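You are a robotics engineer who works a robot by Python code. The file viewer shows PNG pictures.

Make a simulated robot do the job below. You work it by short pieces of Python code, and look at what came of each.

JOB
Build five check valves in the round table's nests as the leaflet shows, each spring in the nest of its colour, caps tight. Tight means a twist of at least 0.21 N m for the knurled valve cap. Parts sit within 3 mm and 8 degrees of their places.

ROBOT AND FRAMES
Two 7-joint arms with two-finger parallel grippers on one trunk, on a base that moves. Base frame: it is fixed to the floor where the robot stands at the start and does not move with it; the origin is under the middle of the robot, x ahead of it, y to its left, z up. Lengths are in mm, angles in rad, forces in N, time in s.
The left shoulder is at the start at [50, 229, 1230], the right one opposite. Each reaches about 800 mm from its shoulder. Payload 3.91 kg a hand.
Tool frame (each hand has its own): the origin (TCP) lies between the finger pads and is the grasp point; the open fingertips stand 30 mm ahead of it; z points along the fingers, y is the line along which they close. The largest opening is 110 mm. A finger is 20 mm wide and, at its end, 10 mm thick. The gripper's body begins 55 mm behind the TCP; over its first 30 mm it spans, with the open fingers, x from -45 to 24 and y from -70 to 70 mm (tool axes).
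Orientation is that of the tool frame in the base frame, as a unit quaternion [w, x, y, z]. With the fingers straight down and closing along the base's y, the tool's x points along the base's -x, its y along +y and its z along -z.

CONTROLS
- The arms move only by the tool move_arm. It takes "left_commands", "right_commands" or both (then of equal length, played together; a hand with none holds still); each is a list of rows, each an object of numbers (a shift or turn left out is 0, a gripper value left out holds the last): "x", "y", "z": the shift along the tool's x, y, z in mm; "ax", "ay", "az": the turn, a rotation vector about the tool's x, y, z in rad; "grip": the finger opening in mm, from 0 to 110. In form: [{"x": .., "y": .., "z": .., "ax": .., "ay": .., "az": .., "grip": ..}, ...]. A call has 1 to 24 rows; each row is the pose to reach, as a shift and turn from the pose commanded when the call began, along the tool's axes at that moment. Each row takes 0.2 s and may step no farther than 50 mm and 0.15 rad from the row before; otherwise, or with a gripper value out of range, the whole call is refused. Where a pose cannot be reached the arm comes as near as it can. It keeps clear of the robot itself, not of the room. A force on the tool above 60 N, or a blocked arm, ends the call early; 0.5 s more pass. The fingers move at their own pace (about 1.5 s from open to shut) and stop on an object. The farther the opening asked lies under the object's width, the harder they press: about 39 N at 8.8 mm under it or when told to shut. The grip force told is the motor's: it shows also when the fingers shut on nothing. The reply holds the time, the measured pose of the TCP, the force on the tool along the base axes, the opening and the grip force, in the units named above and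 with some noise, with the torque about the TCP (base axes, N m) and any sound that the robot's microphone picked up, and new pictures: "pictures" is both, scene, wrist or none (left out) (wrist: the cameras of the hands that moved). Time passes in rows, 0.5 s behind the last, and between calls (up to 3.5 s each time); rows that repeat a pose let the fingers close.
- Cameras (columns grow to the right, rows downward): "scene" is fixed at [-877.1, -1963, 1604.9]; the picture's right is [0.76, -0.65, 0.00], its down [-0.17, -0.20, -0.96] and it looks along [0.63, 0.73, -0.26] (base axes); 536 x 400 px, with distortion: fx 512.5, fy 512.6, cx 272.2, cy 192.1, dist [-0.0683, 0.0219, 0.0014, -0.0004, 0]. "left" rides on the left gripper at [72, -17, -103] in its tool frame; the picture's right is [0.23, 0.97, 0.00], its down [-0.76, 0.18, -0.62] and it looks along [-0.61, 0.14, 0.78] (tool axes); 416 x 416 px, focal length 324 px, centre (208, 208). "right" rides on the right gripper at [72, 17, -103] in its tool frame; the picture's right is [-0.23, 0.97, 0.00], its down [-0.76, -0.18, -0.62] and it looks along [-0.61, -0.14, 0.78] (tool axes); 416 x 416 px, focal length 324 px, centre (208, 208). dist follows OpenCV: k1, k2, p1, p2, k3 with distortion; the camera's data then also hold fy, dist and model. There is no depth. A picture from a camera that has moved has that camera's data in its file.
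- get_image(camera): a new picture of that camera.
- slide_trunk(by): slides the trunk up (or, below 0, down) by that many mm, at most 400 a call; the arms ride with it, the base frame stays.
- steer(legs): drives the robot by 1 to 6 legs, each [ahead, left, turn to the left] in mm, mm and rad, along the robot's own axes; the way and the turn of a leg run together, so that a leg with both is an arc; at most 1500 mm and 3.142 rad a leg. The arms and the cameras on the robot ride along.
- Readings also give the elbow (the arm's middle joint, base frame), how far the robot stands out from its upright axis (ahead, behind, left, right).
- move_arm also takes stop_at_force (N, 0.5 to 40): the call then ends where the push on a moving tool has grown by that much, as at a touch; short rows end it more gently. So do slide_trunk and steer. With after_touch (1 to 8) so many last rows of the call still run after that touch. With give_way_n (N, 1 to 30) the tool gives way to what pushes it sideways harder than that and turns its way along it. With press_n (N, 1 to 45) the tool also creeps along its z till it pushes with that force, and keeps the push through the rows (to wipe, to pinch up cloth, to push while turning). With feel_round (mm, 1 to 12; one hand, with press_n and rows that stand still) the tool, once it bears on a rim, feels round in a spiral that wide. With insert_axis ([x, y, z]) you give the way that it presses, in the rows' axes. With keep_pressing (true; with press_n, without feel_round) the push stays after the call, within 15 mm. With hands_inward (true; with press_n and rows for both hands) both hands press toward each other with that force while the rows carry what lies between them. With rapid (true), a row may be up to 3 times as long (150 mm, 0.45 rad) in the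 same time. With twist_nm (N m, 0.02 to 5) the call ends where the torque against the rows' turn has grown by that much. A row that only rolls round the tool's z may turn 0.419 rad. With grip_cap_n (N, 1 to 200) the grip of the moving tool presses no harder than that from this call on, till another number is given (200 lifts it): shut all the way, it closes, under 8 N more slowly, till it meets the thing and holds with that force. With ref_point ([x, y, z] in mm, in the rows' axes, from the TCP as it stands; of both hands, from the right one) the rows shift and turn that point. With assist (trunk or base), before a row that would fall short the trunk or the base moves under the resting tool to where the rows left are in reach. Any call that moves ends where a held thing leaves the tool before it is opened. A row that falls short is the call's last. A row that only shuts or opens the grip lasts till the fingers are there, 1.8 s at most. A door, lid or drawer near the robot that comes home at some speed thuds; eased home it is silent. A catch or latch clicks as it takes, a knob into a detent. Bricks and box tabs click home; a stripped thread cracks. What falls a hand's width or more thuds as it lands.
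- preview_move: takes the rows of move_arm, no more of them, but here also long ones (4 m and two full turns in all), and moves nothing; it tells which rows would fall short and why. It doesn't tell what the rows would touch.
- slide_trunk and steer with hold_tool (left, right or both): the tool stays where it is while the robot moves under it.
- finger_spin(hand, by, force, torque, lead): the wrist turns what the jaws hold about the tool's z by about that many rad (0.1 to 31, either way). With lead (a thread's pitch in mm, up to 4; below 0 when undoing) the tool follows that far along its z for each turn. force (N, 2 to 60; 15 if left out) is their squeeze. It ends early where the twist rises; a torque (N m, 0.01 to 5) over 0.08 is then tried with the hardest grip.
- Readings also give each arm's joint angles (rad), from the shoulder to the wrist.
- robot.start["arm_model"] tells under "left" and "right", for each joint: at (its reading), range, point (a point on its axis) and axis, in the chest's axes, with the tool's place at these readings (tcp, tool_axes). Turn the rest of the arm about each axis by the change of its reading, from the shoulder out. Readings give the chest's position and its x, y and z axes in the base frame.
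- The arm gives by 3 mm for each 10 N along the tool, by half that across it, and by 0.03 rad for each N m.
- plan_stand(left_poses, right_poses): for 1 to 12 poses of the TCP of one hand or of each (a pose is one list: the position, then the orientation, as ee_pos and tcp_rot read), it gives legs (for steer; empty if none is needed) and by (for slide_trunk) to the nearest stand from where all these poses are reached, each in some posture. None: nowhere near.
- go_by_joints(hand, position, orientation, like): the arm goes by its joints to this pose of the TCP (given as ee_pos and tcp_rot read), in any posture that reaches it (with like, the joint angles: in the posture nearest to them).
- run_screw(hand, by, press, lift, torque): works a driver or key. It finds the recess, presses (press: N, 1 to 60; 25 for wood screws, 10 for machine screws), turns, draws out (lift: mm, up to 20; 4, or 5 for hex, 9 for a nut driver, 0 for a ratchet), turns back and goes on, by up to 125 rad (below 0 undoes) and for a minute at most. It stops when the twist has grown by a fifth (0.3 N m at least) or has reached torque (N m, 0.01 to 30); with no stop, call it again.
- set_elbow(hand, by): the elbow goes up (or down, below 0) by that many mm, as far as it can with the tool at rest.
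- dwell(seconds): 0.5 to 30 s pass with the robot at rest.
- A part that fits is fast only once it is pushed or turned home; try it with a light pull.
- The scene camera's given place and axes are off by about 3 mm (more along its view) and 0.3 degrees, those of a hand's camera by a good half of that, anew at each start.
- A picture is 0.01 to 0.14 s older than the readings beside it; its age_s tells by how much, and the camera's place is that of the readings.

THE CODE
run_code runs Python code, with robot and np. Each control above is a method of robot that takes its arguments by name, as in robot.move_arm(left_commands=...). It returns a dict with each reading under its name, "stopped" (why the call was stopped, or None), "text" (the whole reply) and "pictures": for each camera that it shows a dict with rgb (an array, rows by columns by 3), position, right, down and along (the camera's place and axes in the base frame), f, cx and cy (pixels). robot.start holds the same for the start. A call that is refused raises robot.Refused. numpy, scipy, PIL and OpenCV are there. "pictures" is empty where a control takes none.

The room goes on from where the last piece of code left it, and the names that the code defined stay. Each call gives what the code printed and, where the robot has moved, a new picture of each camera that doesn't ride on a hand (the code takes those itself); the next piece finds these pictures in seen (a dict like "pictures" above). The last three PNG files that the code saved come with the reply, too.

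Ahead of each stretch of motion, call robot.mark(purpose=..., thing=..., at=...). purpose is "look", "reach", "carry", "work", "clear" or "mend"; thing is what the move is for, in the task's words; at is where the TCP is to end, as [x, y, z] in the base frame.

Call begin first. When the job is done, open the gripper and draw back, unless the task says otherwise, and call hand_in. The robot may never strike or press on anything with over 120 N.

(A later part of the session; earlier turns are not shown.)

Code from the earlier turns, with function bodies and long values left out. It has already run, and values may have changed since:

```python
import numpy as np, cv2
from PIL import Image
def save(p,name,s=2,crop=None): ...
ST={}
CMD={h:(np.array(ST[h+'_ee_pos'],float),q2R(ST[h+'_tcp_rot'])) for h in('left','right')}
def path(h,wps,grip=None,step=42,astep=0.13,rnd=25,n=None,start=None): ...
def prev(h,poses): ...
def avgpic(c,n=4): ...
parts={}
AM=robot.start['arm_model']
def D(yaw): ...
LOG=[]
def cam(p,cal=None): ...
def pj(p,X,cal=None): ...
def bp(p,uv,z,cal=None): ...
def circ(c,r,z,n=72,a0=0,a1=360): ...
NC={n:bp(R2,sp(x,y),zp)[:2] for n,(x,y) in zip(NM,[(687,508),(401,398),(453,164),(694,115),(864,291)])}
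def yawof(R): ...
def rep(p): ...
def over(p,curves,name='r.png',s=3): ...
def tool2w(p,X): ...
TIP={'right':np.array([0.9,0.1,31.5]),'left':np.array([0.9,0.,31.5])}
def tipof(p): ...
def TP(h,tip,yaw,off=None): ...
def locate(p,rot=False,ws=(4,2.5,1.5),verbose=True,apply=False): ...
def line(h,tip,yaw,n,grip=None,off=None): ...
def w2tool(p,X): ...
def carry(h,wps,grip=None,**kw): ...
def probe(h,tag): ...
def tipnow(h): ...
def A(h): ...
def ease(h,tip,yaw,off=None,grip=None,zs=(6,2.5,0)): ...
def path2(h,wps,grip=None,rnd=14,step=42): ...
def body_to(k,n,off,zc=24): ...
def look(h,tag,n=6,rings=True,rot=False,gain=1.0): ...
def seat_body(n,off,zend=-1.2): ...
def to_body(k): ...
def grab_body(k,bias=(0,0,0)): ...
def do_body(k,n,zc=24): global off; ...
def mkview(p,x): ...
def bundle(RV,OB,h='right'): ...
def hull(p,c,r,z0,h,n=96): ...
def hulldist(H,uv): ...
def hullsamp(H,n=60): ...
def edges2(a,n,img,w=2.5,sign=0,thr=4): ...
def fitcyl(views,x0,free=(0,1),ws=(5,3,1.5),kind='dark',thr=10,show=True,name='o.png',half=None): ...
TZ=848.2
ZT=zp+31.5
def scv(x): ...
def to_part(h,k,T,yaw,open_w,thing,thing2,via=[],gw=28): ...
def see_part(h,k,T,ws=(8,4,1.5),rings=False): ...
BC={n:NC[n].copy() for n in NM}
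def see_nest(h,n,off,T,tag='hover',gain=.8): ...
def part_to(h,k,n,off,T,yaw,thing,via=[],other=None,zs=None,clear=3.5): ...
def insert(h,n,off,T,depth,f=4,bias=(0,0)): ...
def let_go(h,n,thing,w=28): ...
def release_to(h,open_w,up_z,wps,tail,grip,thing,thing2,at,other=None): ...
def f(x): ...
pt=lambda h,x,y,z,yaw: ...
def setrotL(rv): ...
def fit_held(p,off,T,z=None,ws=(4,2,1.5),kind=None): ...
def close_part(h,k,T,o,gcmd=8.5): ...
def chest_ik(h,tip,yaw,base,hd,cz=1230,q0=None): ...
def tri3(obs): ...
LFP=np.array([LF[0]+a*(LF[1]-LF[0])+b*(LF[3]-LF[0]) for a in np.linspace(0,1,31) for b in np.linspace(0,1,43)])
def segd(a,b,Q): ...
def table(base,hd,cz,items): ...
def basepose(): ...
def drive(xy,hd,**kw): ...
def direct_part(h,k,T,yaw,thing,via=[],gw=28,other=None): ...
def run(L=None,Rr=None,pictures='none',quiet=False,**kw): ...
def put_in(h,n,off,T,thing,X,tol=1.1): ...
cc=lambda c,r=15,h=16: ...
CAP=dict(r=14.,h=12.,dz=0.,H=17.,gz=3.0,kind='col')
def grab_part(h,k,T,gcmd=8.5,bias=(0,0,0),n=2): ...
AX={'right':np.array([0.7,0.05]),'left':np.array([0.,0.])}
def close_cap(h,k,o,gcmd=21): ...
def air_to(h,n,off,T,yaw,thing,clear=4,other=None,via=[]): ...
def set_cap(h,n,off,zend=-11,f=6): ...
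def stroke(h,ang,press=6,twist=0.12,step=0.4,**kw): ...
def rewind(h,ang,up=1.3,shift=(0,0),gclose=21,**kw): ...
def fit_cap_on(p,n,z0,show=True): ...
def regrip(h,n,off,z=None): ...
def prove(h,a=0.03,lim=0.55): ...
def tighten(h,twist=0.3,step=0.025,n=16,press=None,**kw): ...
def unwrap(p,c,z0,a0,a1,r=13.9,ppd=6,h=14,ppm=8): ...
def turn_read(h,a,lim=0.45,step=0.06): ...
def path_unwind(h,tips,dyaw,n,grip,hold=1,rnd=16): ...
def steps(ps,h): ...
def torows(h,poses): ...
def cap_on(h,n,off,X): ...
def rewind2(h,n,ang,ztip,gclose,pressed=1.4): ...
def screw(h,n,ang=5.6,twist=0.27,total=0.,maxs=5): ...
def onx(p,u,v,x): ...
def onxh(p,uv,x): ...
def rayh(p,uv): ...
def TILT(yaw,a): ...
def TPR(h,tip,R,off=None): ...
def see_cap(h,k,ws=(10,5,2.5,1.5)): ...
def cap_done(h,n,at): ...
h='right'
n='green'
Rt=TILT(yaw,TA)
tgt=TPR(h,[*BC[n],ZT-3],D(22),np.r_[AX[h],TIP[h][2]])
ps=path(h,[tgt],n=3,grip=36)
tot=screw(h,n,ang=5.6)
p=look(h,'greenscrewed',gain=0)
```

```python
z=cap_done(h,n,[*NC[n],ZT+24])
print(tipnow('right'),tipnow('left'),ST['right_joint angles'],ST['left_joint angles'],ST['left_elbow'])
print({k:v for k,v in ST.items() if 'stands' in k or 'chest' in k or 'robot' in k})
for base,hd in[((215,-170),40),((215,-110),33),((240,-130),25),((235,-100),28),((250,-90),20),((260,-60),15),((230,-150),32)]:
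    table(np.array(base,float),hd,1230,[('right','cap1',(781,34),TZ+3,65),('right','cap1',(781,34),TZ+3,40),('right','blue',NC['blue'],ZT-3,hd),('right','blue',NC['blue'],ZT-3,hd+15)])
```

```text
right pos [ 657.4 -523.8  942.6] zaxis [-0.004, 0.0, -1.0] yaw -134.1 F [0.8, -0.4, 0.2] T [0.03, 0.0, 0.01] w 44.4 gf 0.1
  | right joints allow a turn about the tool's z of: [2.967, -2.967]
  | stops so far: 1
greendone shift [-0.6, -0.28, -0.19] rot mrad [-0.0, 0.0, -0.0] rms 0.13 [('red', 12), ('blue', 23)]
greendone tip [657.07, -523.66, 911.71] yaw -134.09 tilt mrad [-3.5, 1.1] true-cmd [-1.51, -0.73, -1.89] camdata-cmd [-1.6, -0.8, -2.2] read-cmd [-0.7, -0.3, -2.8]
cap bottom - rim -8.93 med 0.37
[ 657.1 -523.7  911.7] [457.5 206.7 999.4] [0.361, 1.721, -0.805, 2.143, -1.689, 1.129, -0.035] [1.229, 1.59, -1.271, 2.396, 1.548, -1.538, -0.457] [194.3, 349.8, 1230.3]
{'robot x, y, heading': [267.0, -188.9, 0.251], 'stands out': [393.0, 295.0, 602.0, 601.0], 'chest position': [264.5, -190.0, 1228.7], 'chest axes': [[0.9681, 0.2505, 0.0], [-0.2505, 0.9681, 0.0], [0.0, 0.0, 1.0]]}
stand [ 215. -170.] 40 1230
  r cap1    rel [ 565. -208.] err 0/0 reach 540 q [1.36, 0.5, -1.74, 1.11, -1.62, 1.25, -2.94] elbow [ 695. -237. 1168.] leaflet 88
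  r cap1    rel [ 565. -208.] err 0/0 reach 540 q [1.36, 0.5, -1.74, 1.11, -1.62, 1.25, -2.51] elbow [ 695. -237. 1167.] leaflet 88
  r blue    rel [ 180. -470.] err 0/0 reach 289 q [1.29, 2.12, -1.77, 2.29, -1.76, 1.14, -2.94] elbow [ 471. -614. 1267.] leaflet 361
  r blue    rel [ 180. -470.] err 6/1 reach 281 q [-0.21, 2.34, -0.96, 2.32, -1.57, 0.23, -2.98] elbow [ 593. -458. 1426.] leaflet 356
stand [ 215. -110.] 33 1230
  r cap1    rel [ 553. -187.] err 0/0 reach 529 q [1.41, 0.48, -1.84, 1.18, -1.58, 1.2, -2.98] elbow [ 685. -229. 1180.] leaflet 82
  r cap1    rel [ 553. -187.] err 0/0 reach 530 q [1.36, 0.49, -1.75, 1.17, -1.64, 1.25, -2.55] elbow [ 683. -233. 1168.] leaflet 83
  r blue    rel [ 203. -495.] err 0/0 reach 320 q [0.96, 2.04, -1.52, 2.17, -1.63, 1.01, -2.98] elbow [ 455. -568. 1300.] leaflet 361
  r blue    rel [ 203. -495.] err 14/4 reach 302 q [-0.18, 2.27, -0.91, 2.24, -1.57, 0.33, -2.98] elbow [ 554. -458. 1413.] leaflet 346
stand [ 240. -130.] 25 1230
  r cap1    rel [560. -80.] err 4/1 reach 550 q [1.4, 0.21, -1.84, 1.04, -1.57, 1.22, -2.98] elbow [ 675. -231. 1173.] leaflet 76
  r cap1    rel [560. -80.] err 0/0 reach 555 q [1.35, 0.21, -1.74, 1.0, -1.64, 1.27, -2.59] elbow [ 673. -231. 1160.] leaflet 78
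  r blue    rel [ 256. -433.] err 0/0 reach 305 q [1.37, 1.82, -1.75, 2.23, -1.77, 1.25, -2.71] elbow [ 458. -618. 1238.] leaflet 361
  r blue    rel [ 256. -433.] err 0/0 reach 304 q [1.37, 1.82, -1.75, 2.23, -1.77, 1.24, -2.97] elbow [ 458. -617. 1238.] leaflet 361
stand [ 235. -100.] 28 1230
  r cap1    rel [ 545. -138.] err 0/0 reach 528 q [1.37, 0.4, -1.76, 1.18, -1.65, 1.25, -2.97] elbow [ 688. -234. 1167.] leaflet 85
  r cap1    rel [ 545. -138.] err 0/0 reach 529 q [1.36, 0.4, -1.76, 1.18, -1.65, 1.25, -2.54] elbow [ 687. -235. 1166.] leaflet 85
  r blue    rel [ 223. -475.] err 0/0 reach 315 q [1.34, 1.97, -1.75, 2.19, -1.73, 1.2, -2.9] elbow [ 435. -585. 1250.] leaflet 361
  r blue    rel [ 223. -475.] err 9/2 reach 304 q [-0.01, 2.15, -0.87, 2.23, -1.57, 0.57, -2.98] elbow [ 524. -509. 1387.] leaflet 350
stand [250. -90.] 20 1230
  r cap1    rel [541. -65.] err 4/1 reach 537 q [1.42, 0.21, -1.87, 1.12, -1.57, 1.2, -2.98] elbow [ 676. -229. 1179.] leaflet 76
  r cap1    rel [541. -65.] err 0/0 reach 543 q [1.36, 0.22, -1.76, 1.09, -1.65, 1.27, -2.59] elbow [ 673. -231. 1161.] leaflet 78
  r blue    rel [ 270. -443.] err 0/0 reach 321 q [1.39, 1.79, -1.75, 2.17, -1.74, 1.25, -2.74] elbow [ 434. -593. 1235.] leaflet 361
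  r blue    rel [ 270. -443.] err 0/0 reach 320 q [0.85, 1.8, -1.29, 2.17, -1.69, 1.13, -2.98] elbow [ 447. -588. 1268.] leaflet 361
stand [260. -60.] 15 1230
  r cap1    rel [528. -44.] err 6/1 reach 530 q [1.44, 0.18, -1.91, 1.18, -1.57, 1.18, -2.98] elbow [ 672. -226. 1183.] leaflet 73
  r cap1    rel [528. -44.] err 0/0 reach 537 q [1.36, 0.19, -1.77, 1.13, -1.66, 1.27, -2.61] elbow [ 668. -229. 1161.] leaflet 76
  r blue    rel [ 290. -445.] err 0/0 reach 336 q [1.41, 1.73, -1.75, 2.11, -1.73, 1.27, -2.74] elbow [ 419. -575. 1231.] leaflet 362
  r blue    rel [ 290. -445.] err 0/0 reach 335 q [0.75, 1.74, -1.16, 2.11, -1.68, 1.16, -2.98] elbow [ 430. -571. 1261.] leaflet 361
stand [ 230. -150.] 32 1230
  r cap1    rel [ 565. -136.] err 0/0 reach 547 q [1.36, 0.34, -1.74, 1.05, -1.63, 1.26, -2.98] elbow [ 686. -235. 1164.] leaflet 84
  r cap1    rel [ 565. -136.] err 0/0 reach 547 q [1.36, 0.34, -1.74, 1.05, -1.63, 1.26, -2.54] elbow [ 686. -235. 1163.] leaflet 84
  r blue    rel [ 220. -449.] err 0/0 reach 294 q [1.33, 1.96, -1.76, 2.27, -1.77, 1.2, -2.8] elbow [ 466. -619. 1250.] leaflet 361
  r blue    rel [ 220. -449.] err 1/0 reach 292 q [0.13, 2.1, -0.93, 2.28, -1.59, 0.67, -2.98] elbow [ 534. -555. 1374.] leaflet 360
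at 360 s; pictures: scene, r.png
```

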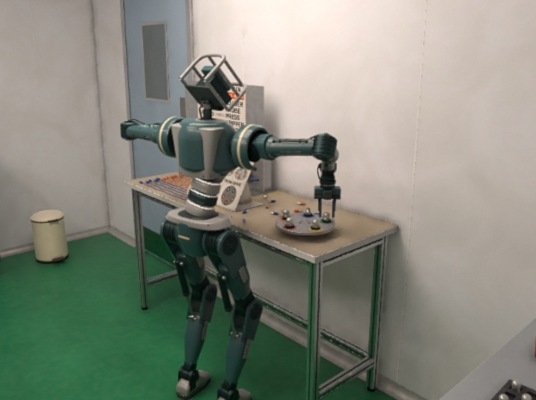

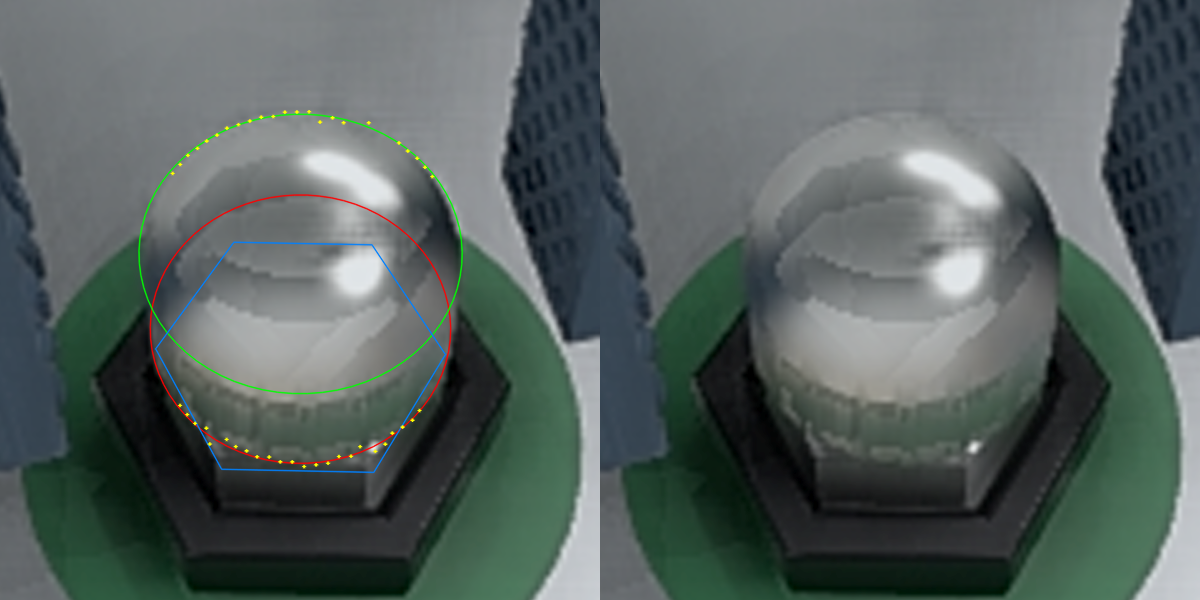

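```python
print(type(LOG),len(LOG))
ks=list(LOG.keys()) if isinstance(LOG,dict) else range(len(LOG))
cand=[]
for k in ks:
    q=LOG[k]
    try:
        o_,M_=cam(q,None);dd=(np.array([781,34,855.])-o_)@M_
        uv=pj(q,[781,34,855.]);uv2=pj(q,[706,0,900.])
        if dd[2]>0 and ((uv>-30).all() and (uv<446).all() or (uv2>0).all() and (uv2<416).all()): cand.append(k);print(k,np.round(q['position']),uv.round(),uv2.round(),round(dd[2]))
    except Exception as e: pass
print(LFP.min(0),LFP.max(0))
s=avgpic('scene',8)
im=cv2.resize(s['rgb'][140:240,180:340],None,fx=7,fy=7,interpolation=cv2.INTER_CUBIC);Image.fromarray(im).save('s.png')
```

```text
<class 'list'> 142
0 [ 219. -280. 1301.] [424. 255.] [425. 248.] 646
96 [ 436. -521. 1064.] [314. 419.] [351. 434.] 554
97 [ 394.  -52. 1010.] [117. 393.] [ 93. 408.] 358
98 [ 435. -523. 1054.] [316. 426.] [353. 442.] 548
100 [ 436. -524. 1054.] [316. 427.] [353. 442.] 547
102 [ 435. -522. 1051.] [315. 430.] [353. 447.] 544
104 [ 434. -523. 1051.] [315. 429.] [353. 446.] 545
109 [ 490. -548. 1049.] [ 22. 417.] [ 52. 444.] 514
110 [ 471. -547. 1049.] [110. 430.] [141. 453.] 550
111 [398. -51. 986.] [112. 416.] [ 85. 440.] 338
112 [397. -52. 986.] [112. 415.] [ 85. 440.] 339
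113 [ 540. -458. 1065.] [ 79. 391.] [116. 414.] 483
114 [ 544. -460. 1061.] [ 81. 394.] [118. 417.] 480
115 [ 544. -459. 1053.] [ 80. 399.] [118. 424.] 474
126 [ 502. -610. 1053.] [369. 432.] [416. 448.] 555
127 [ 503. -610. 1053.] [366. 432.] [412. 449.] 556
128 [ 502. -610. 1049.] [369. 434.] [416. 451.] 553
137 [ 610. -577. 1053.] [386. 414.] [445. 429.] 509
138 [ 609. -577. 1051.] [387. 415.] [446. 431.] 508
139 [ 610. -578. 1051.] [384. 415.] [444. 431.] 509
[500.5 -58.  855. ] [ 661.   365.6 1115. ]
at 360 s; pictures: s.png
```

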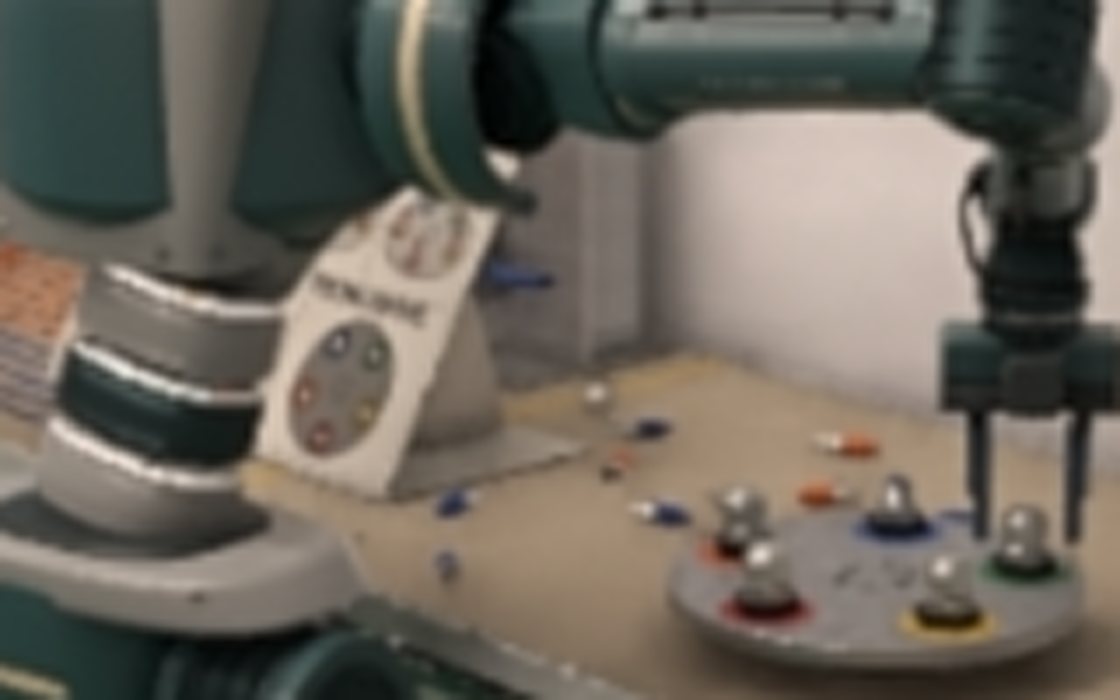

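```python
h='right'
t0=tipnow(h);CMD[h]=(CMD[h][0],D(yawof(CMD[h][1])))
ps=path_unwind(h,[[t0[0],t0[1],952],[t0[0]+25,t0[1]+30,962],[805,-338,958]],166,13,44,hold=2)
print(steps(ps,h));
for r_ in ps: print((r_[0]+r_[1]@TIP[h]).round(1),round(yawof(r_[1])))
prev(h,ps)
```

```text
(np.float64(23.5), 0.3)
[ 657.1 -523.7  926.3] -134
[ 659.3 -521.   946.9] -134
[ 670.  -508.2  957.2] -126
[ 684.4 -490.6  961.1] -108
[ 698.8 -472.4  961.5] -91
[ 713.2 -454.2  961. ] -74
[ 727.7 -435.9  960.5] -57
[ 742.1 -417.7  960. ] -40
[ 756.5 -399.4  959.6] -23
[ 770.9 -381.2  959.1] -6
[ 785.3 -362.9  958.6] 11
[ 798.4 -346.3  958.2] 25
[ 805. -338.  958.] 32
every row is in reach
at 360 s; pictures: scene
```

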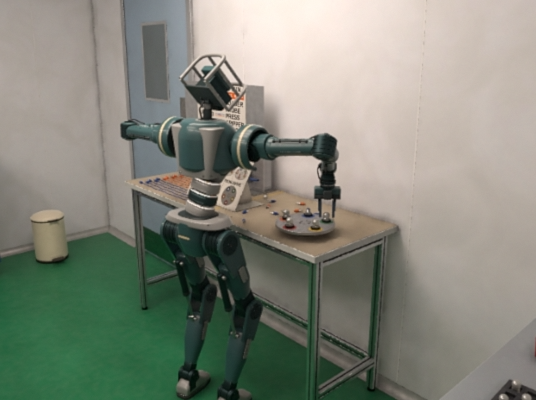

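```python
ps=path_unwind(h,[[t0[0],t0[1],952],[t0[0]+25,t0[1]+30,962],[805,-338,958]],158,13,44,hold=2)
robot.mark(purpose='reach',thing='knurled valve cap',at=[781,34,883])
r=run(Rr=ps,rapid=True);print(ST['right_joint angles'],ST['right_elbow'])
assert not r['bad']
r=drive((226,-153),33)
print(ST['right_joint angles'],ST['right_elbow'],ST['chest position'])
p=look(h,'approach1',rings=False,gain=.5);save(p['rgb'][::-1,::-1],'r.png',2)
```

```text
right pos [ 808.4 -337.1  991.3] zaxis [-0.002, 0.002, -1.0] yaw 23.9 F [0.8, 0.1, -0.4] T [0.03, 0.02, 0.0] w 44.4 gf 0.0
  | right joints allow a turn about the tool's z of: [5.76, -0.349]
  | stops so far: 1
[1.04, 0.834, -0.97, 1.646, -1.908, 1.773, -2.635] [616.4, -559.1, 1128.5]
base [ 227.1 -151.2] 33.49 [231.1, -149.5, 0.585] None
left [279.4 284.4 998.9] -39.0 [ 0.7 -3.2] [ 0.5 -4.4] 44.5
right [ 787.4 -115.3  959.7] 42.8 [-1.9  2. ] [-1.5  3.7] 44.4
[1.04, 0.834, -0.97, 1.644, -1.908, 1.775, -2.635] [680.6, -389.0, 1128.6] [227.1, -151.2, 1228.3]
approach1 tip [787.41, -115.19, 959.65] yaw 42.80 tilt mrad [-1.9, 2.0] true-cmd [0.03, 0.01, -0.08] camdata-cmd [0.2, 0.0, -0.4] read-cmd [-0.2, -0.0, 0.4]
at 365 s; pictures: scene, r.png
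```

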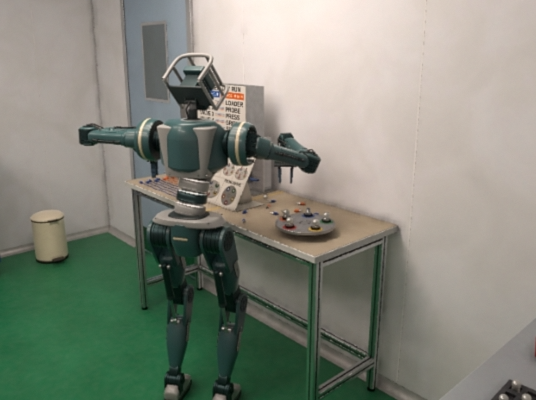

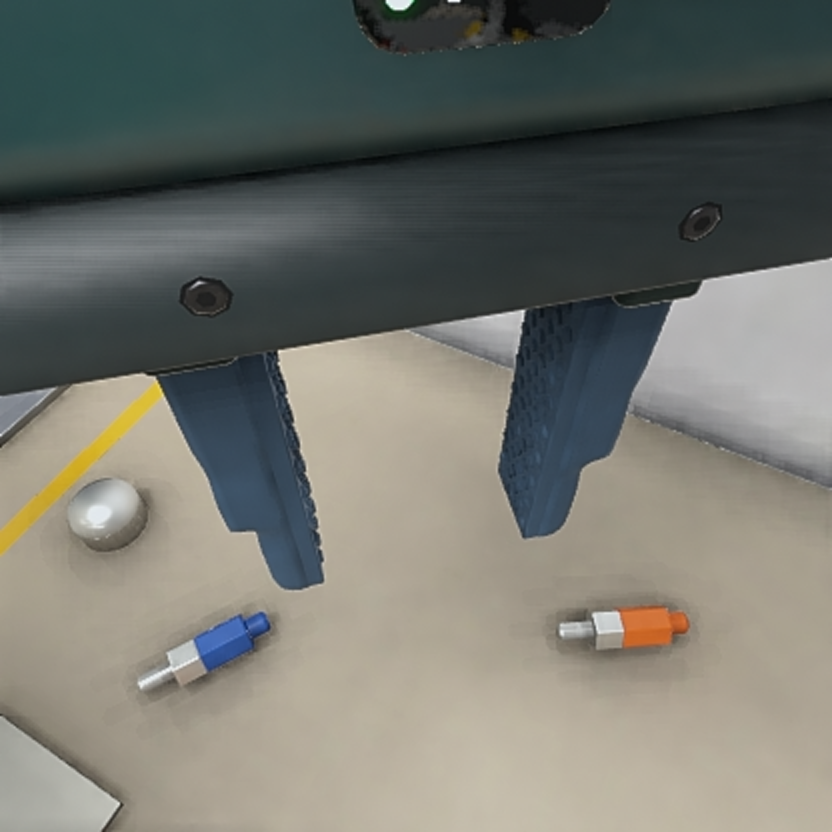

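```python
def px(x,y): return np.array([415-((x+.5)/2-.5),415-((y+.5)/2-.5)])
c=bp(p,px(106,512),TZ+8);print('cap',c)
x,_=fitcyl([p],[c[0],c[1],CAP['r'],TZ,CAP['h']],kind='col',ws=(5,3,1.5),thr=6,name='r2.png');parts['cap1']=x[:2]
for nm,uv,z in[('plate corner',(121,803),TZ+3),('plate edge',(0,714),TZ+3),('panel foot a',(72,385),TZ),('panel foot b',(0,445),TZ),('blue plug a',(140,686),TZ+3),('blue plug b',(268,622),TZ+5),('wall a',(410,331),TZ),('wall b',(830,487),TZ)]:
    print(nm,bp(p,px(*uv),z).round(1))
b,hd=basepose();hd=np.degrees(hd)
for yaw in(42,50,56):
  q0=np.array(ST['right_joint angles'])
  for tip in([787,-60,935],[783,0,900],[*parts['cap1'],TZ+26],[*parts['cap1'],TZ+3]):
    q0,e,a,pts=chest_ik('right',tip,yaw,b,hd,1228.3,q0)
    print(yaw,np.round(tip),round(e),round(a),q0.round(2).tolist(),'elbow',pts[3].round(),'wrist',pts[5].round(),'leaf %.0f %.0f'%(segd(pts[1],pts[3],LFP),segd(pts[3],pts[5],LFP)))
```

```text
cap [777.4  30.4 856.2]
cyl [777.42, 29.84, 13.91, 848.2, 13.54] med 0.21 [58]
plate corner [702.7 -51.7 851.2]
plate edge [701.4   5.7 851.2]
panel foot a [823.7 106.8 848.2]
panel foot b [780.6 107.2 848.2]
blue plug a [732.8 -30.6 851.2]
blue plug b [774.  -57.1 853.2]
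wall a [941.  -23.1 848.2]
wall b [ 947.  -234.9  848.2]
42 [787 -60 935] 0 0 [1.06, 0.67, -1.03, 1.5, -1.98, 1.74, -2.6] elbow [ 683. -338. 1113.] wrist [ 788.  -59. 1155.] leaf 282 125
42 [783   0 900] 0 0 [1.08, 0.48, -1.09, 1.29, -2.06, 1.66, -2.61] elbow [ 677. -280. 1102.] wrist [ 784.    1. 1120.] leaf 227 95
42 [777.  30. 874.] 0 0 [1.07, 0.37, -1.12, 1.16, -2.09, 1.6, -2.62] elbow [ 668. -249. 1095.] wrist [ 778.   30. 1094.] leaf 196 81
42 [777.  30. 851.] 0 0 [1.05, 0.36, -1.13, 1.12, -2.11, 1.55, -2.64] elbow [ 663. -247. 1087.] wrist [ 778.   30. 1071.] leaf 194 85
50 [787 -60 935] 0 0 [1.07, 0.67, -1.04, 1.5, -1.98, 1.73, -2.74] elbow [ 684. -339. 1115.] wrist [ 788.  -59. 1155.] leaf 283 126
50 [783   0 900] 0 0 [1.08, 0.48, -1.1, 1.29, -2.05, 1.66, -2.74] elbow [ 678. -280. 1104.] wrist [ 784.    1. 1120.] leaf 228 96
50 [777.  30. 874.] 0 0 [1.08, 0.38, -1.13, 1.16, -2.08, 1.6, -2.76] elbow [ 669. -250. 1096.] wrist [ 778.   30. 1094.] leaf 197 81
50 [777.  30. 851.] 0 0 [1.05, 0.36, -1.14, 1.12, -2.1, 1.55, -2.77] elbow [ 664. -247. 1088.] wrist [ 778.   30. 1071.] leaf 194 85
56 [787 -60 935] 0 0 [1.08, 0.67, -1.05, 1.5, -1.97, 1.72, -2.84] elbow [ 684. -339. 1117.] wrist [ 787.  -59. 1155.] leaf 283 126
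56 [783   0 900] 0 0 [1.09, 0.48, -1.11, 1.29, -2.04, 1.65, -2.85] elbow [ 678. -281. 1105.] wrist [ 783.    1. 1120.] leaf 228 96
56 [777.  30. 874.] 0 0 [1.08, 0.38, -1.14, 1.16, -2.08, 1.59, -2.86] elbow [ 669. -250. 1098.] wrist [ 778.   31. 1094.] leaf 197 81
56 [777.  30. 851.] 0 0 [1.06, 0.36, -1.15, 1.12, -2.09, 1.54, -2.88] elbow [ 665. -247. 1089.] wrist [ 778.   31. 1071.] leaf 194 85
at 365 s; pictures: r2.png
```

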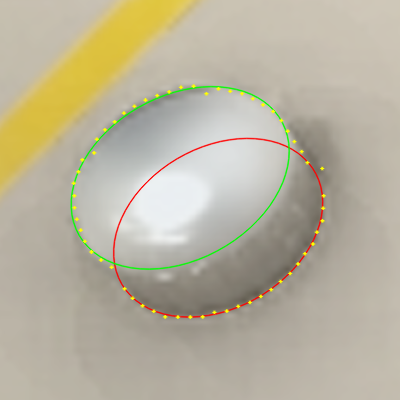

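```python
ps=line(h,[780,-5,952],52,4);print(steps(ps,h));prev(h,ps)
r=run(Rr=ps);print(ST['right_joint angles'],ST['right_elbow'])
p=look(h,'approach2',rings=False,gain=.5);save(p['rgb'][::-1,::-1],'r.png',2)
s=avgpic('scene',8)
im=cv2.resize(s['rgb'][120:240,190:340],None,fx=7,fy=7,interpolation=cv2.INTER_CUBIC);Image.fromarray(im).save('s.png')
```

```text
(np.float64(37.1), 0.05)
every row is in reach
right pos [780.8  -3.9 986.4] zaxis [-0.005, -0.003, -1.0] yaw 52.2 F [-0.2, 0.2, 0.5] T [-0.01, -0.02, 0.04] w 44.4 gf 0.2
  | right joints allow a turn about the tool's z of: [5.934, -0.175]
  | stops so far: 1
[1.196, 0.522, -1.127, 1.361, -1.939, 1.737, -2.73] [690.3, -286.2, 1137.5]
approach2 tip [780.08, -4.15, 953.27] yaw 52.07 tilt mrad [-3.8, -0.3] true-cmd [0.2, 0.86, 1.26] camdata-cmd [0.3, 1.6, 1.4] read-cmd [0.3, 0.5, 2.6]
at 367 s; pictures: scene, r.png, s.png
```

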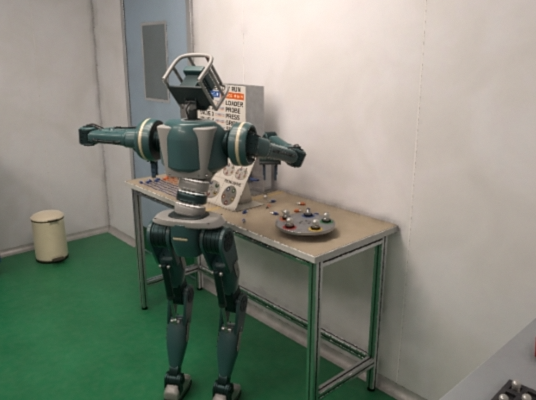

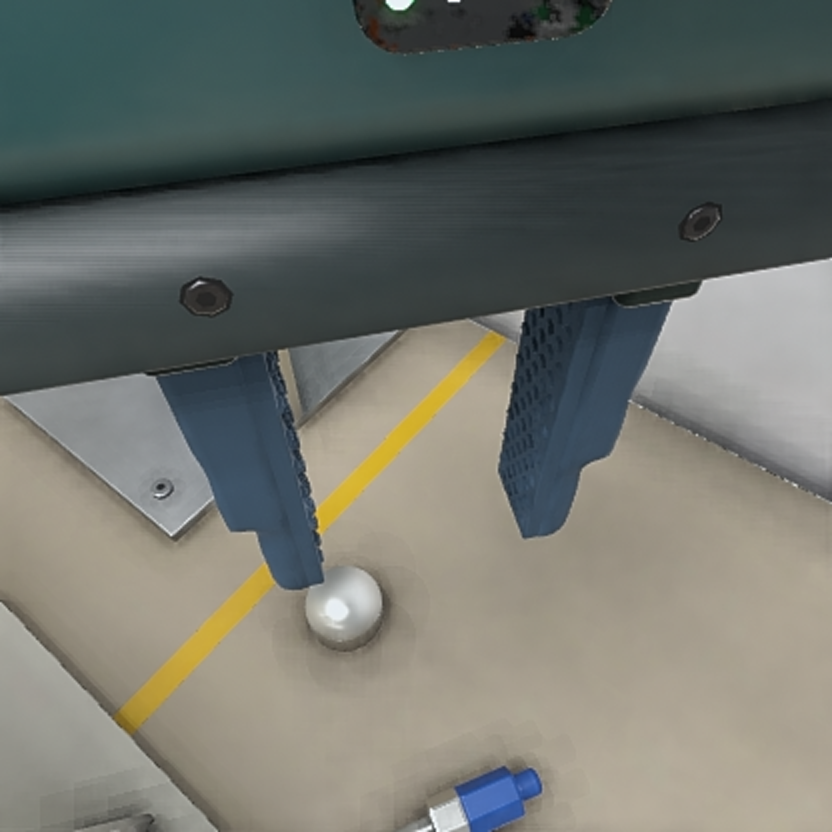

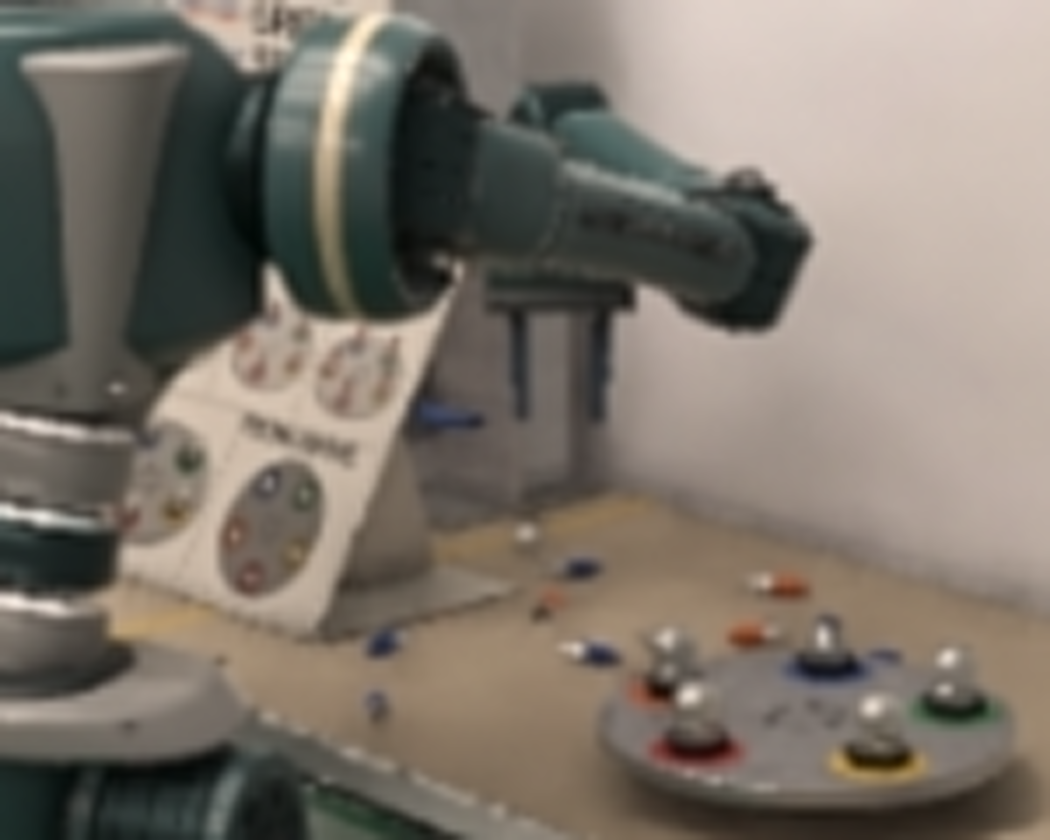

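```python
x,_=fitcyl([p],[*parts['cap1'],CAP['r'],TZ,CAP['h']],kind='col',ws=(5,3,1.5),thr=6,name='r2.png');parts['cap1']=x[:2]
for nm,uv,z in[('foot corner',(175,540),TZ),('foot left',(5,398),TZ),('panel corner',(300,428),TZ),('panel side',(402,330),TZ),('leaf plate',(120,722),TZ+3),('rib tip',(153,818),TZ+3)]:
    print(nm,bp(p,px(*uv),z).round(1))
def sray(u,v):
    K=np.array([[512.5,0,272.2],[0,512.6,192.1],[0,0,1]]);n_=cv2.undistortPoints(np.array([[[u,v]]],float),K,np.array([-0.0683,0.0219,0.0014,-0.0004,0]))[0,0]
    return np.array(s['position']),n_[0]*np.array(s['right'])+n_[1]*np.array(s['down'])+np.array(s['along'])
cp=lambda a,b:(190+(a+.5)/7-.5,120+(b+.5)/7-.5)
o_,d_=sray(*cp(526,535));capS=o_+d_*(TZ+8-o_[2])/d_[2];print('cap by scene',capS)
# correct the scene ray so that the cap lands where the hand camera sees it
true=np.array([*parts['cap1'],TZ+8]);dc=(true-o_)/((true-o_)@np.array(s['along']))-d_/(d_@np.array(s['along']))
o_,d_=sray(*cp(484,421));d_=d_+dc
def boxd(Q,tip,yaw):
    t,R=TP('right',tip,yaw);q=(Q-t)@R;lo=np.array([-45,-70,-200]);hi=np.array([24,70,-55]);return np.linalg.norm(np.maximum(0,np.maximum(lo-q,q-hi)))
for xx in(740,750,760,770,780,790,800,810):
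    Q=o_+d_*(xx-o_[0])/d_[0];uv=pj(p,Q);print(Q.round(),'in picture at',((415-uv+.5)*2).round(),'gap',[round(boxd(Q,[*parts['cap1'],TZ+3],y)) for y in(45,52,58)])
```

```text
cyl [777.74, 29.13, 13.91, 848.2, 13.54] med 0.21 [54]
foot corner [756.8 105.3 848.2]
foot left [753.3 231.2 848.2]
panel corner [829.8 106.4 848.2]
panel side [909.3 110.6 848.2]
leaf plate [701.2  62.7 851.2]
rib tip [690.9  30.9 851.2]
cap by scene [822.5  97.6 856.2]
[740.  32. 950.] in picture at [187. 566.] gap [2, 0, 0]
[750.  44. 946.] in picture at [191. 515.] gap [0, 0, 0]
[760.  57. 942.] in picture at [196. 472.] gap [0, 0, 0]
[770.  69. 938.] in picture at [199. 435.] gap [0, 0, 0]
[780.  81. 934.] in picture at [203. 402.] gap [4, 4, 4]
[790.  94. 930.] in picture at [205. 374.] gap [12, 15, 17]
[800. 106. 926.] in picture at [208. 348.] gap [27, 31, 33]
[810. 118. 922.] in picture at [210. 326.] gap [43, 47, 49]
at 367 s; pictures: r2.png
```

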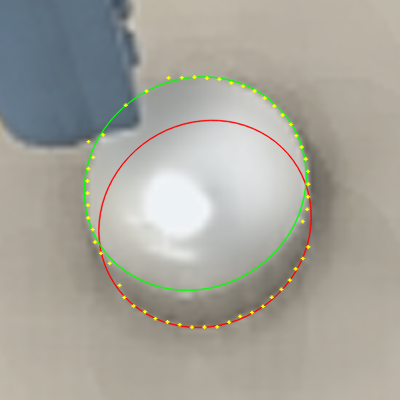

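```python
ps=line(h,[*parts['cap1'],944],54,2);print(steps(ps,h))
r=run(Rr=ps);print(ST['right_joint angles'],ST['right_elbow'])
p=look(h,'approach3',rings=False,gain=.6);save(p['rgb'][::-1,::-1],'r.png',2)
x,_=fitcyl([p],[*parts['cap1'],CAP['r'],TZ,CAP['h']],kind='col',ws=(5,3,1.5),thr=6,show=False);parts['cap1']=x[:2]
for xx in(770,780,790,800,810):
    Q=o_+d_*(xx-o_[0])/d_[0];uv=pj(p,Q);print(Q.round(),'in picture at',((415-uv+.5)*2).round(),'gap',[round(boxd(Q,[*parts['cap1'],TZ+3],y)) for y in(54,)])
```

```text
(np.float64(20.2), 0.02)
right pos [779.2  28.2 976.3] zaxis [-0.005, -0.003, -1.0] yaw 54.2 F [0.3, -0.3, 0.2] T [-0.01, 0.0, 0.01] w 44.4 gf 0.0
  | right joints allow a turn about the tool's z of: [5.934, -0.175]
  | stops so far: 1
[1.216, 0.419, -1.157, 1.239, -1.96, 1.705, -2.775] [685.4, -254.6, 1133.2]
approach3 tip [777.88, 28.15, 944.19] yaw 53.97 tilt mrad [-5.7, -0.8] true-cmd [0.32, -0.96, 0.19] camdata-cmd [0.2, -1.3, 0.1] read-cmd [0.9, -1.5, 0.5]
cyl [777.93, 29.64, 13.91, 848.2, 13.54] med 0.18 [56]
[770.  69. 938.] in picture at [280. 467.] gap [0]
[780.  81. 934.] in picture at [280. 429.] gap [4]
[790.  94. 930.] in picture at [279. 395.] gap [15]
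[800. 106. 926.] in picture at [279. 366.] gap [31]
[810. 118. 922.] in picture at [279. 340.] gap [47]
at 367 s; pictures: scene, r.png
```

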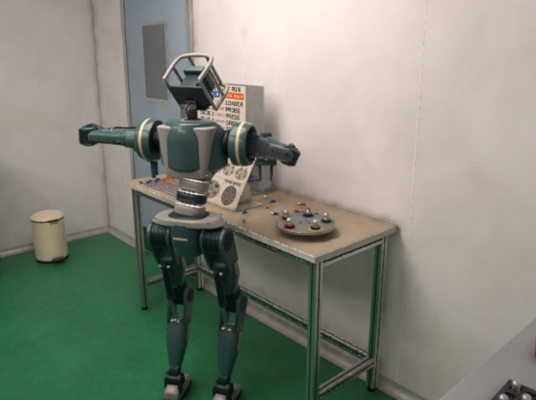

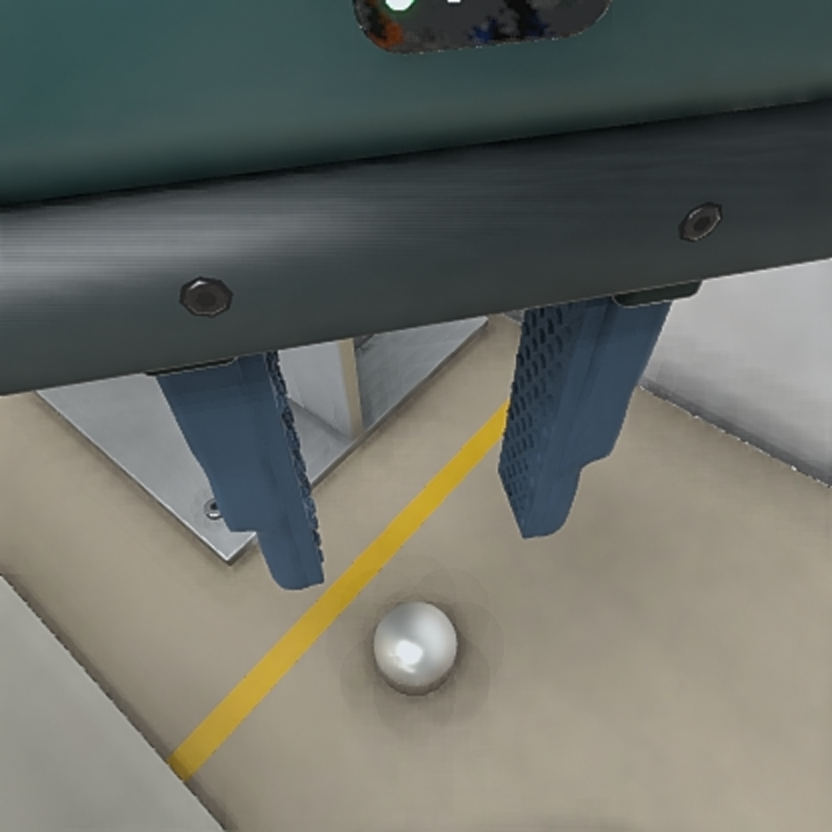

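```python
im=p['rgb'][::-1,::-1][160:260,70:200];im=cv2.resize(np.ascontiguousarray(im),None,fx=8,fy=8,interpolation=cv2.INTER_CUBIC)
for xx in(770,780,790,800,810):
    Q=o_+d_*(xx-o_[0])/d_[0]
    for X in[Q+np.array([[0,0,0],[0,70,0]]),circ(Q+[0,4,0],4,Q[2],24)]:
        uv=(415-pj(p,X)-[70,160]+.5)*8-.5;cv2.polylines(im,[(uv*16).astype(np.int32)],True,(255,0,0),1,cv2.LINE_AA,4)
Image.fromarray(im).save('r.png')
for nm,uv,z in[('panel corner',(358,437),TZ+3),('panel face foot',(300,402),TZ+3)]:
    print(nm,bp(p,px(*uv),z).round(1))
```

```text
panel corner [831.8 109.2 851.2]
panel face foot [828.8 143.  851.2]
at 367 s; pictures: r.png
```

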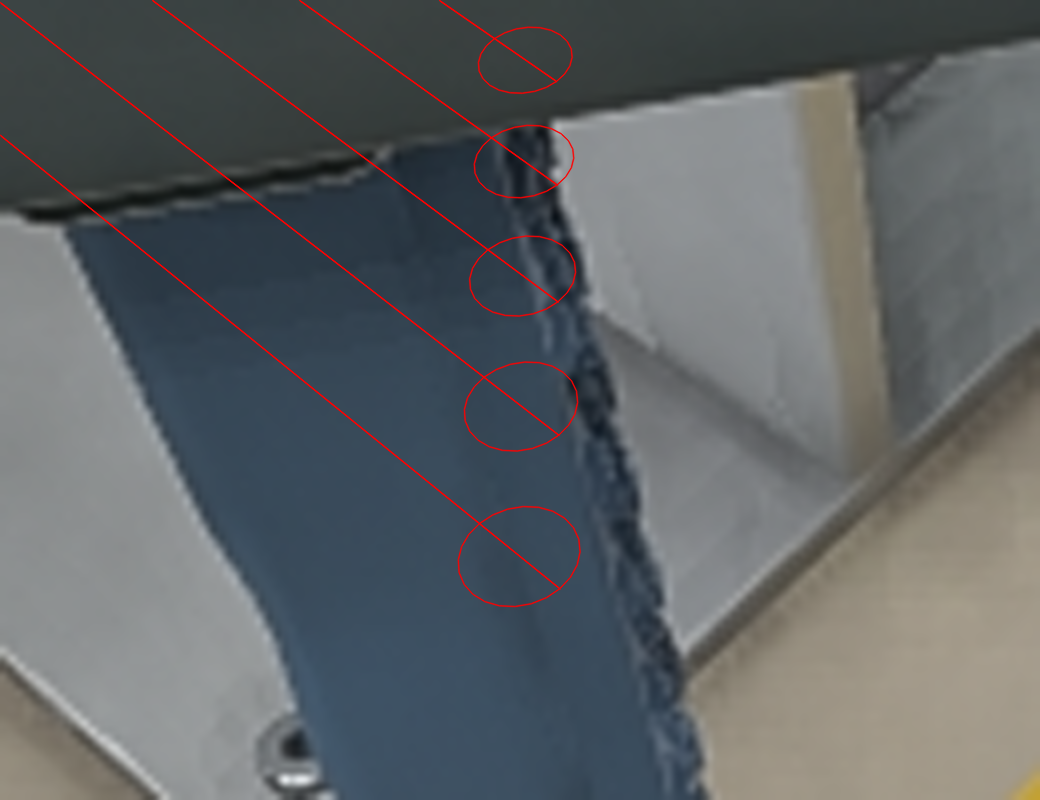

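```python
ps=line(h,[*parts['cap1'],TZ+27],54,3)
r=run(Rr=ps,quiet=True);assert not r['bad']
p=see_cap(h,'cap1',ws=(5,2.5,1.5));print(ST['right_wrist_force'] if 'right_wrist_force' in ST else '',ST['right_elbow'])
r=run(Rr=line(h,[*parts['cap1'],TZ+3.5],54,3),stop_at_force=3)
assert not r['stopped']
p=look(h,'cap1low',rings=False,gain=.5)
x,_=fitcyl([p],[*parts['cap1'],CAP['r'],TZ,CAP['h']],kind='col',ws=(4,2,1.5),thr=6,name='r2.png')
o=w2tool(p,[*x[:2],TZ]);print('before closing',o.round(2).tolist(),'stick-out %.1f'%(o[2]-TIP[h][2]),'moved',(x[:2]-parts['cap1']).round(2).tolist())
over(p,cc(x[:2],CAP['r'],CAP['h']),name='r.png')
s2=avgpic('scene',8)
im=cv2.resize(s2['rgb'][120:240,190:340],None,fx=7,fy=7,interpolation=cv2.INTER_CUBIC);Image.fromarray(im).save('s.png')
```

```text
cap1hover tip [778.82, 28.8, 875.14] yaw 54.00 tilt mrad [-4.5, 0.1] true-cmd [1.03, -0.84, -0.07] camdata-cmd [1.6, -1.2, -0.1] read-cmd [1.3, -1.3, 0.0]
cyl [778.43, 29.45, 13.91, 848.2, 13.54] med 0.24 [57]
 [678.0, -249.7, 1108.9]
right pos [780.6  29.  883.8] zaxis [-0.004, -0.002, -1.0] yaw 54.0 F [0.4, 0.0, -0.5] T [0.01, -0.02, 0.01] w 44.4 gf 0.1
  | right joints allow a turn about the tool's z of: [6.109, -0.175]
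  | stops so far: 1
cap1low tip [779.09, 28.54, 851.91] yaw 53.91 tilt mrad [-4.0, -1.5] true-cmd [0.78, -0.86, 0.21] camdata-cmd [0.8, -1.3, 0.3] read-cmd [1.7, -1.1, 0.3]
cyl [777.6, 29.27, 13.91, 848.2, 13.54] med 0.29 [58]
before closing [1.07, 1.67, 35.52] stick-out 3.7 moved [-0.83, -0.18]
at 370 s; pictures: scene, r2.png, r.png, s.png
```

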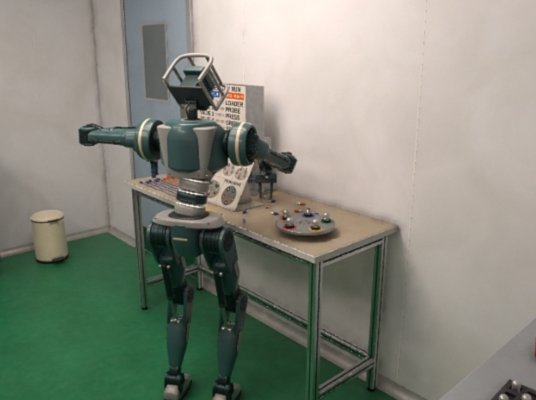

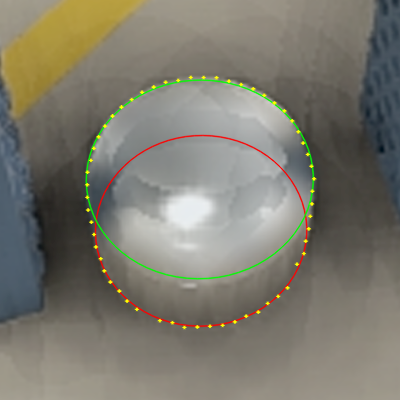

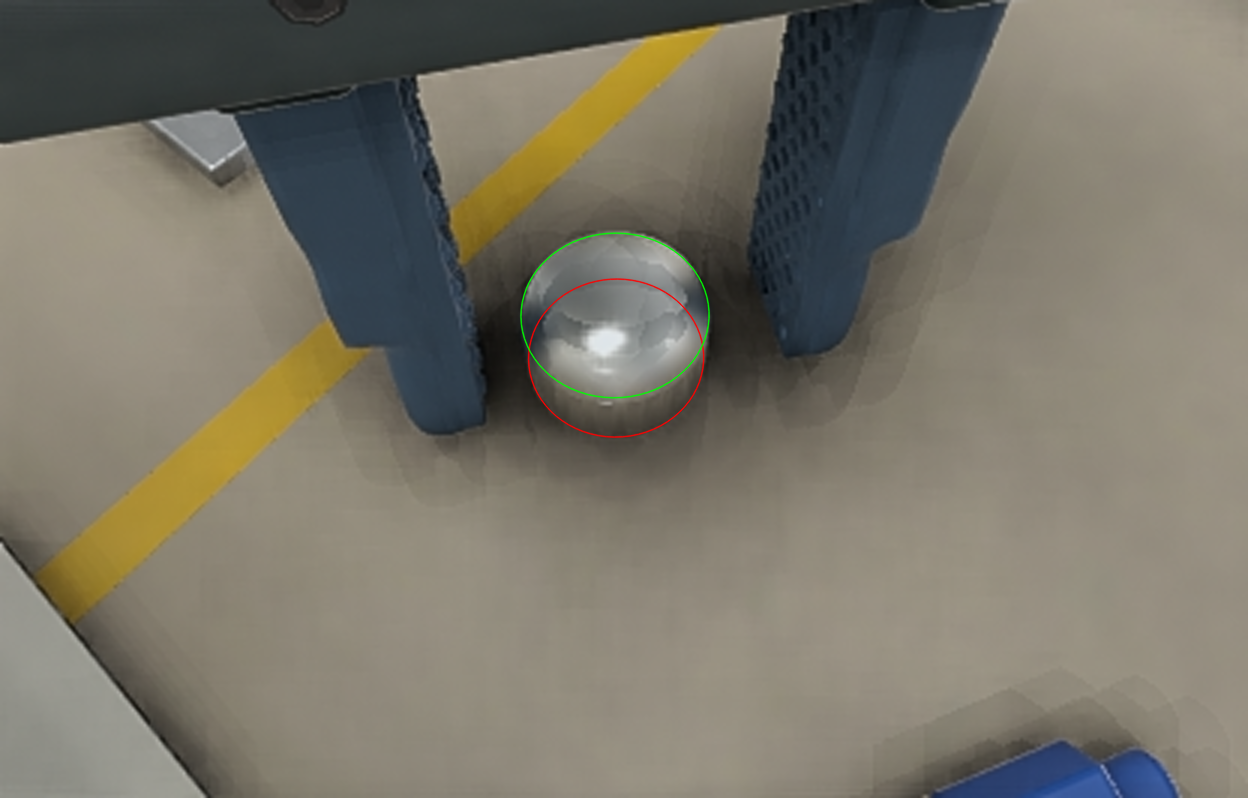

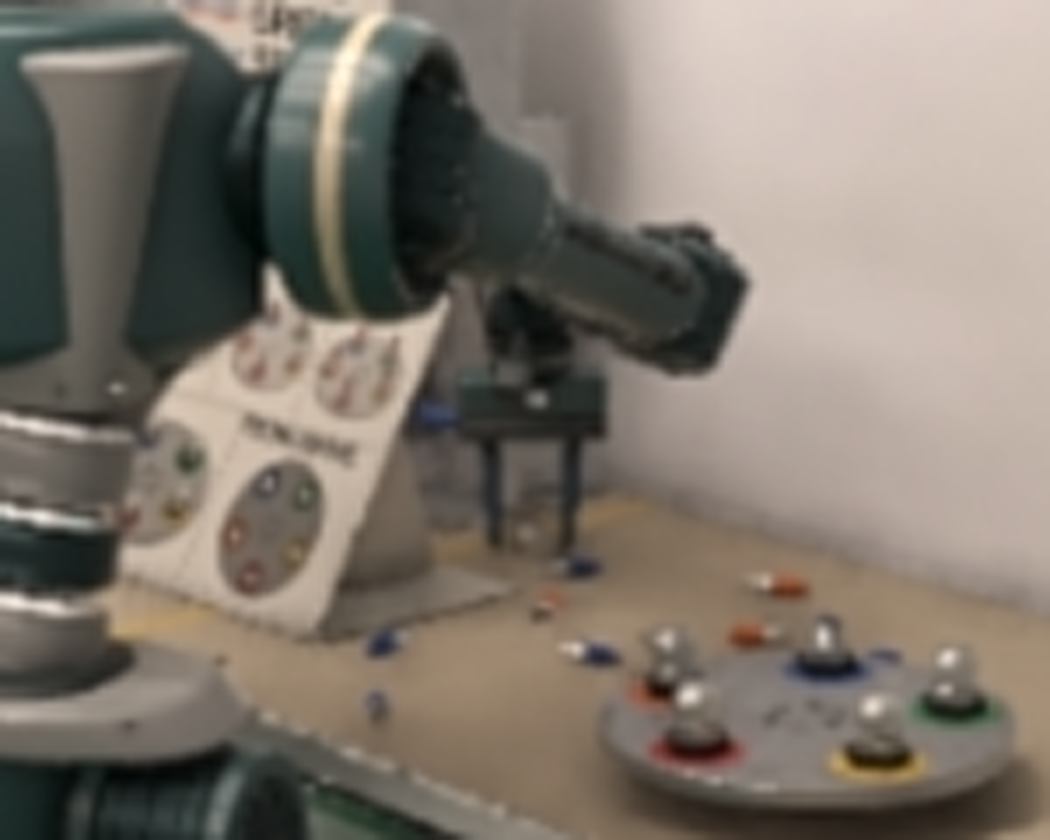

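```python
off=close_cap(h,'cap1',o);print(off)
b,hd=basepose();hd=np.degrees(hd)
n='blue'
for yaw in(28,33,38):
  q0=np.array(ST['right_joint angles'])
  for tip in([778,20,900],[770,-40,945],[740,-150,950],[700,-290,950],[*NC[n],950],[*NC[n],ZT-3]):
    q0,e,a,pts=chest_ik('right',tip,yaw,b,hd,1228.3,q0)
    print(yaw,np.round(tip),round(e),round(a),q0.round(2).tolist(),'elbow',pts[3].round(),'leaf %.0f %.0f'%(segd(pts[1],pts[3],LFP),segd(pts[3],pts[5],LFP)))
print(np.array(AM['right']['range']).round(2))
```

```text
right pos [780.5  29.  883.8] zaxis [-0.004, -0.002, -1.0] yaw 54.0 F [-0.5, 0.0, 0.5] T [-0.02, 0.03, -0.04] w 26.8 gf 23.0
  | right joints allow a turn about the tool's z of: [6.109, -0.175]
  | stops so far: 1
cap1grip tip [779.12, 28.46, 851.96] yaw 53.92 tilt mrad [-4.1, -0.9] true-cmd [0.43, -0.53, 0.15] camdata-cmd [0.3, -0.8, 0.2] read-cmd [1.2, -0.6, 0.2]
held [0.67, 0.05, 35.56] res 0.41 0.41 25
[ 0.7  0.1 35.6]
28 [778  20 900] 0 0 [1.12, 0.43, -1.15, 1.23, -2.03, 1.63, -2.34] elbow [ 677. -262. 1110.] leaf 210 86
28 [770 -40 945] 0 0 [1.12, 0.63, -1.09, 1.52, -1.95, 1.74, -2.28] elbow [ 687. -325. 1123.] leaf 271 110
28 [ 740 -150  950] 0 0 [0.99, 1.0, -1.04, 1.9, -1.84, 1.7, -2.25] elbow [ 665. -439. 1138.] leaf 356 137
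28 [ 700 -290  950] 0 0 [0.91, 1.56, -1.12, 2.2, -1.7, 1.4, -2.4] elbow [ 584. -562. 1222.] leaf 388 246
28 [ 655. -414.  950.] 0 0 [0.93, 2.05, -1.37, 2.3, -1.61, 1.1, -2.75] elbow [ 470. -607. 1306.] leaf 388 365
28 [ 655. -414.  919.] 0 0 [0.9, 1.99, -1.45, 2.27, -1.7, 1.02, -2.71] elbow [ 486. -604. 1298.] leaf 388 361
33 [778  20 900] 0 0 [1.13, 0.43, -1.16, 1.23, -2.02, 1.63, -2.43] elbow [ 678. -263. 1112.] leaf 210 86
33 [770 -40 945] 0 0 [1.12, 0.64, -1.1, 1.52, -1.94, 1.73, -2.37] elbow [ 687. -326. 1124.] leaf 272 110
33 [ 740 -150  950] 0 0 [1.0, 1.01, -1.05, 1.9, -1.84, 1.69, -2.34] elbow [ 666. -439. 1140.] leaf 356 136
33 [ 700 -290  950] 0 0 [0.92, 1.56, -1.13, 2.2, -1.7, 1.4, -2.48] elbow [ 584. -562. 1222.] leaf 388 246
33 [ 655. -414.  950.] 0 0 [0.94, 2.05, -1.38, 2.3, -1.61, 1.11, -2.84] elbow [ 469. -607. 1305.] leaf 388 365
33 [ 655. -414.  919.] 0 0 [0.91, 1.99, -1.46, 2.27, -1.7, 1.03, -2.8] elbow [ 485. -605. 1297.] leaf 388 361
38 [778  20 900] 0 0 [1.13, 0.43, -1.17, 1.23, -2.01, 1.62, -2.51] elbow [ 679. -263. 1113.] leaf 210 86
38 [770 -40 945] 0 0 [1.13, 0.64, -1.11, 1.52, -1.93, 1.72, -2.45] elbow [ 688. -326. 1126.] leaf 272 111
38 [ 740 -150  950] 0 0 [1.01, 1.01, -1.06, 1.9, -1.83, 1.68, -2.42] elbow [ 666. -439. 1142.] leaf 356 136
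38 [ 700 -290  950] 0 0 [0.93, 1.56, -1.14, 2.2, -1.7, 1.4, -2.57] elbow [ 584. -562. 1222.] leaf 388 246
38 [ 655. -414.  950.] 0 0 [0.95, 2.05, -1.39, 2.3, -1.62, 1.11, -2.93] elbow [ 469. -608. 1303.] leaf 388 365
38 [ 655. -414.  919.] 0 0 [0.92, 1.99, -1.47, 2.27, -1.7, 1.03, -2.89] elbow [ 485. -605. 1295.] leaf 388 361
[[-1.1  3. ]
 [-0.4  2.6]
 [-2.6  2.6]
 [ 0.   2.5]
 [-2.9  2.9]
 [-2.   2. ]
 [-3.   3. ]]
at 371 s; pictures: scene, r0.png
```

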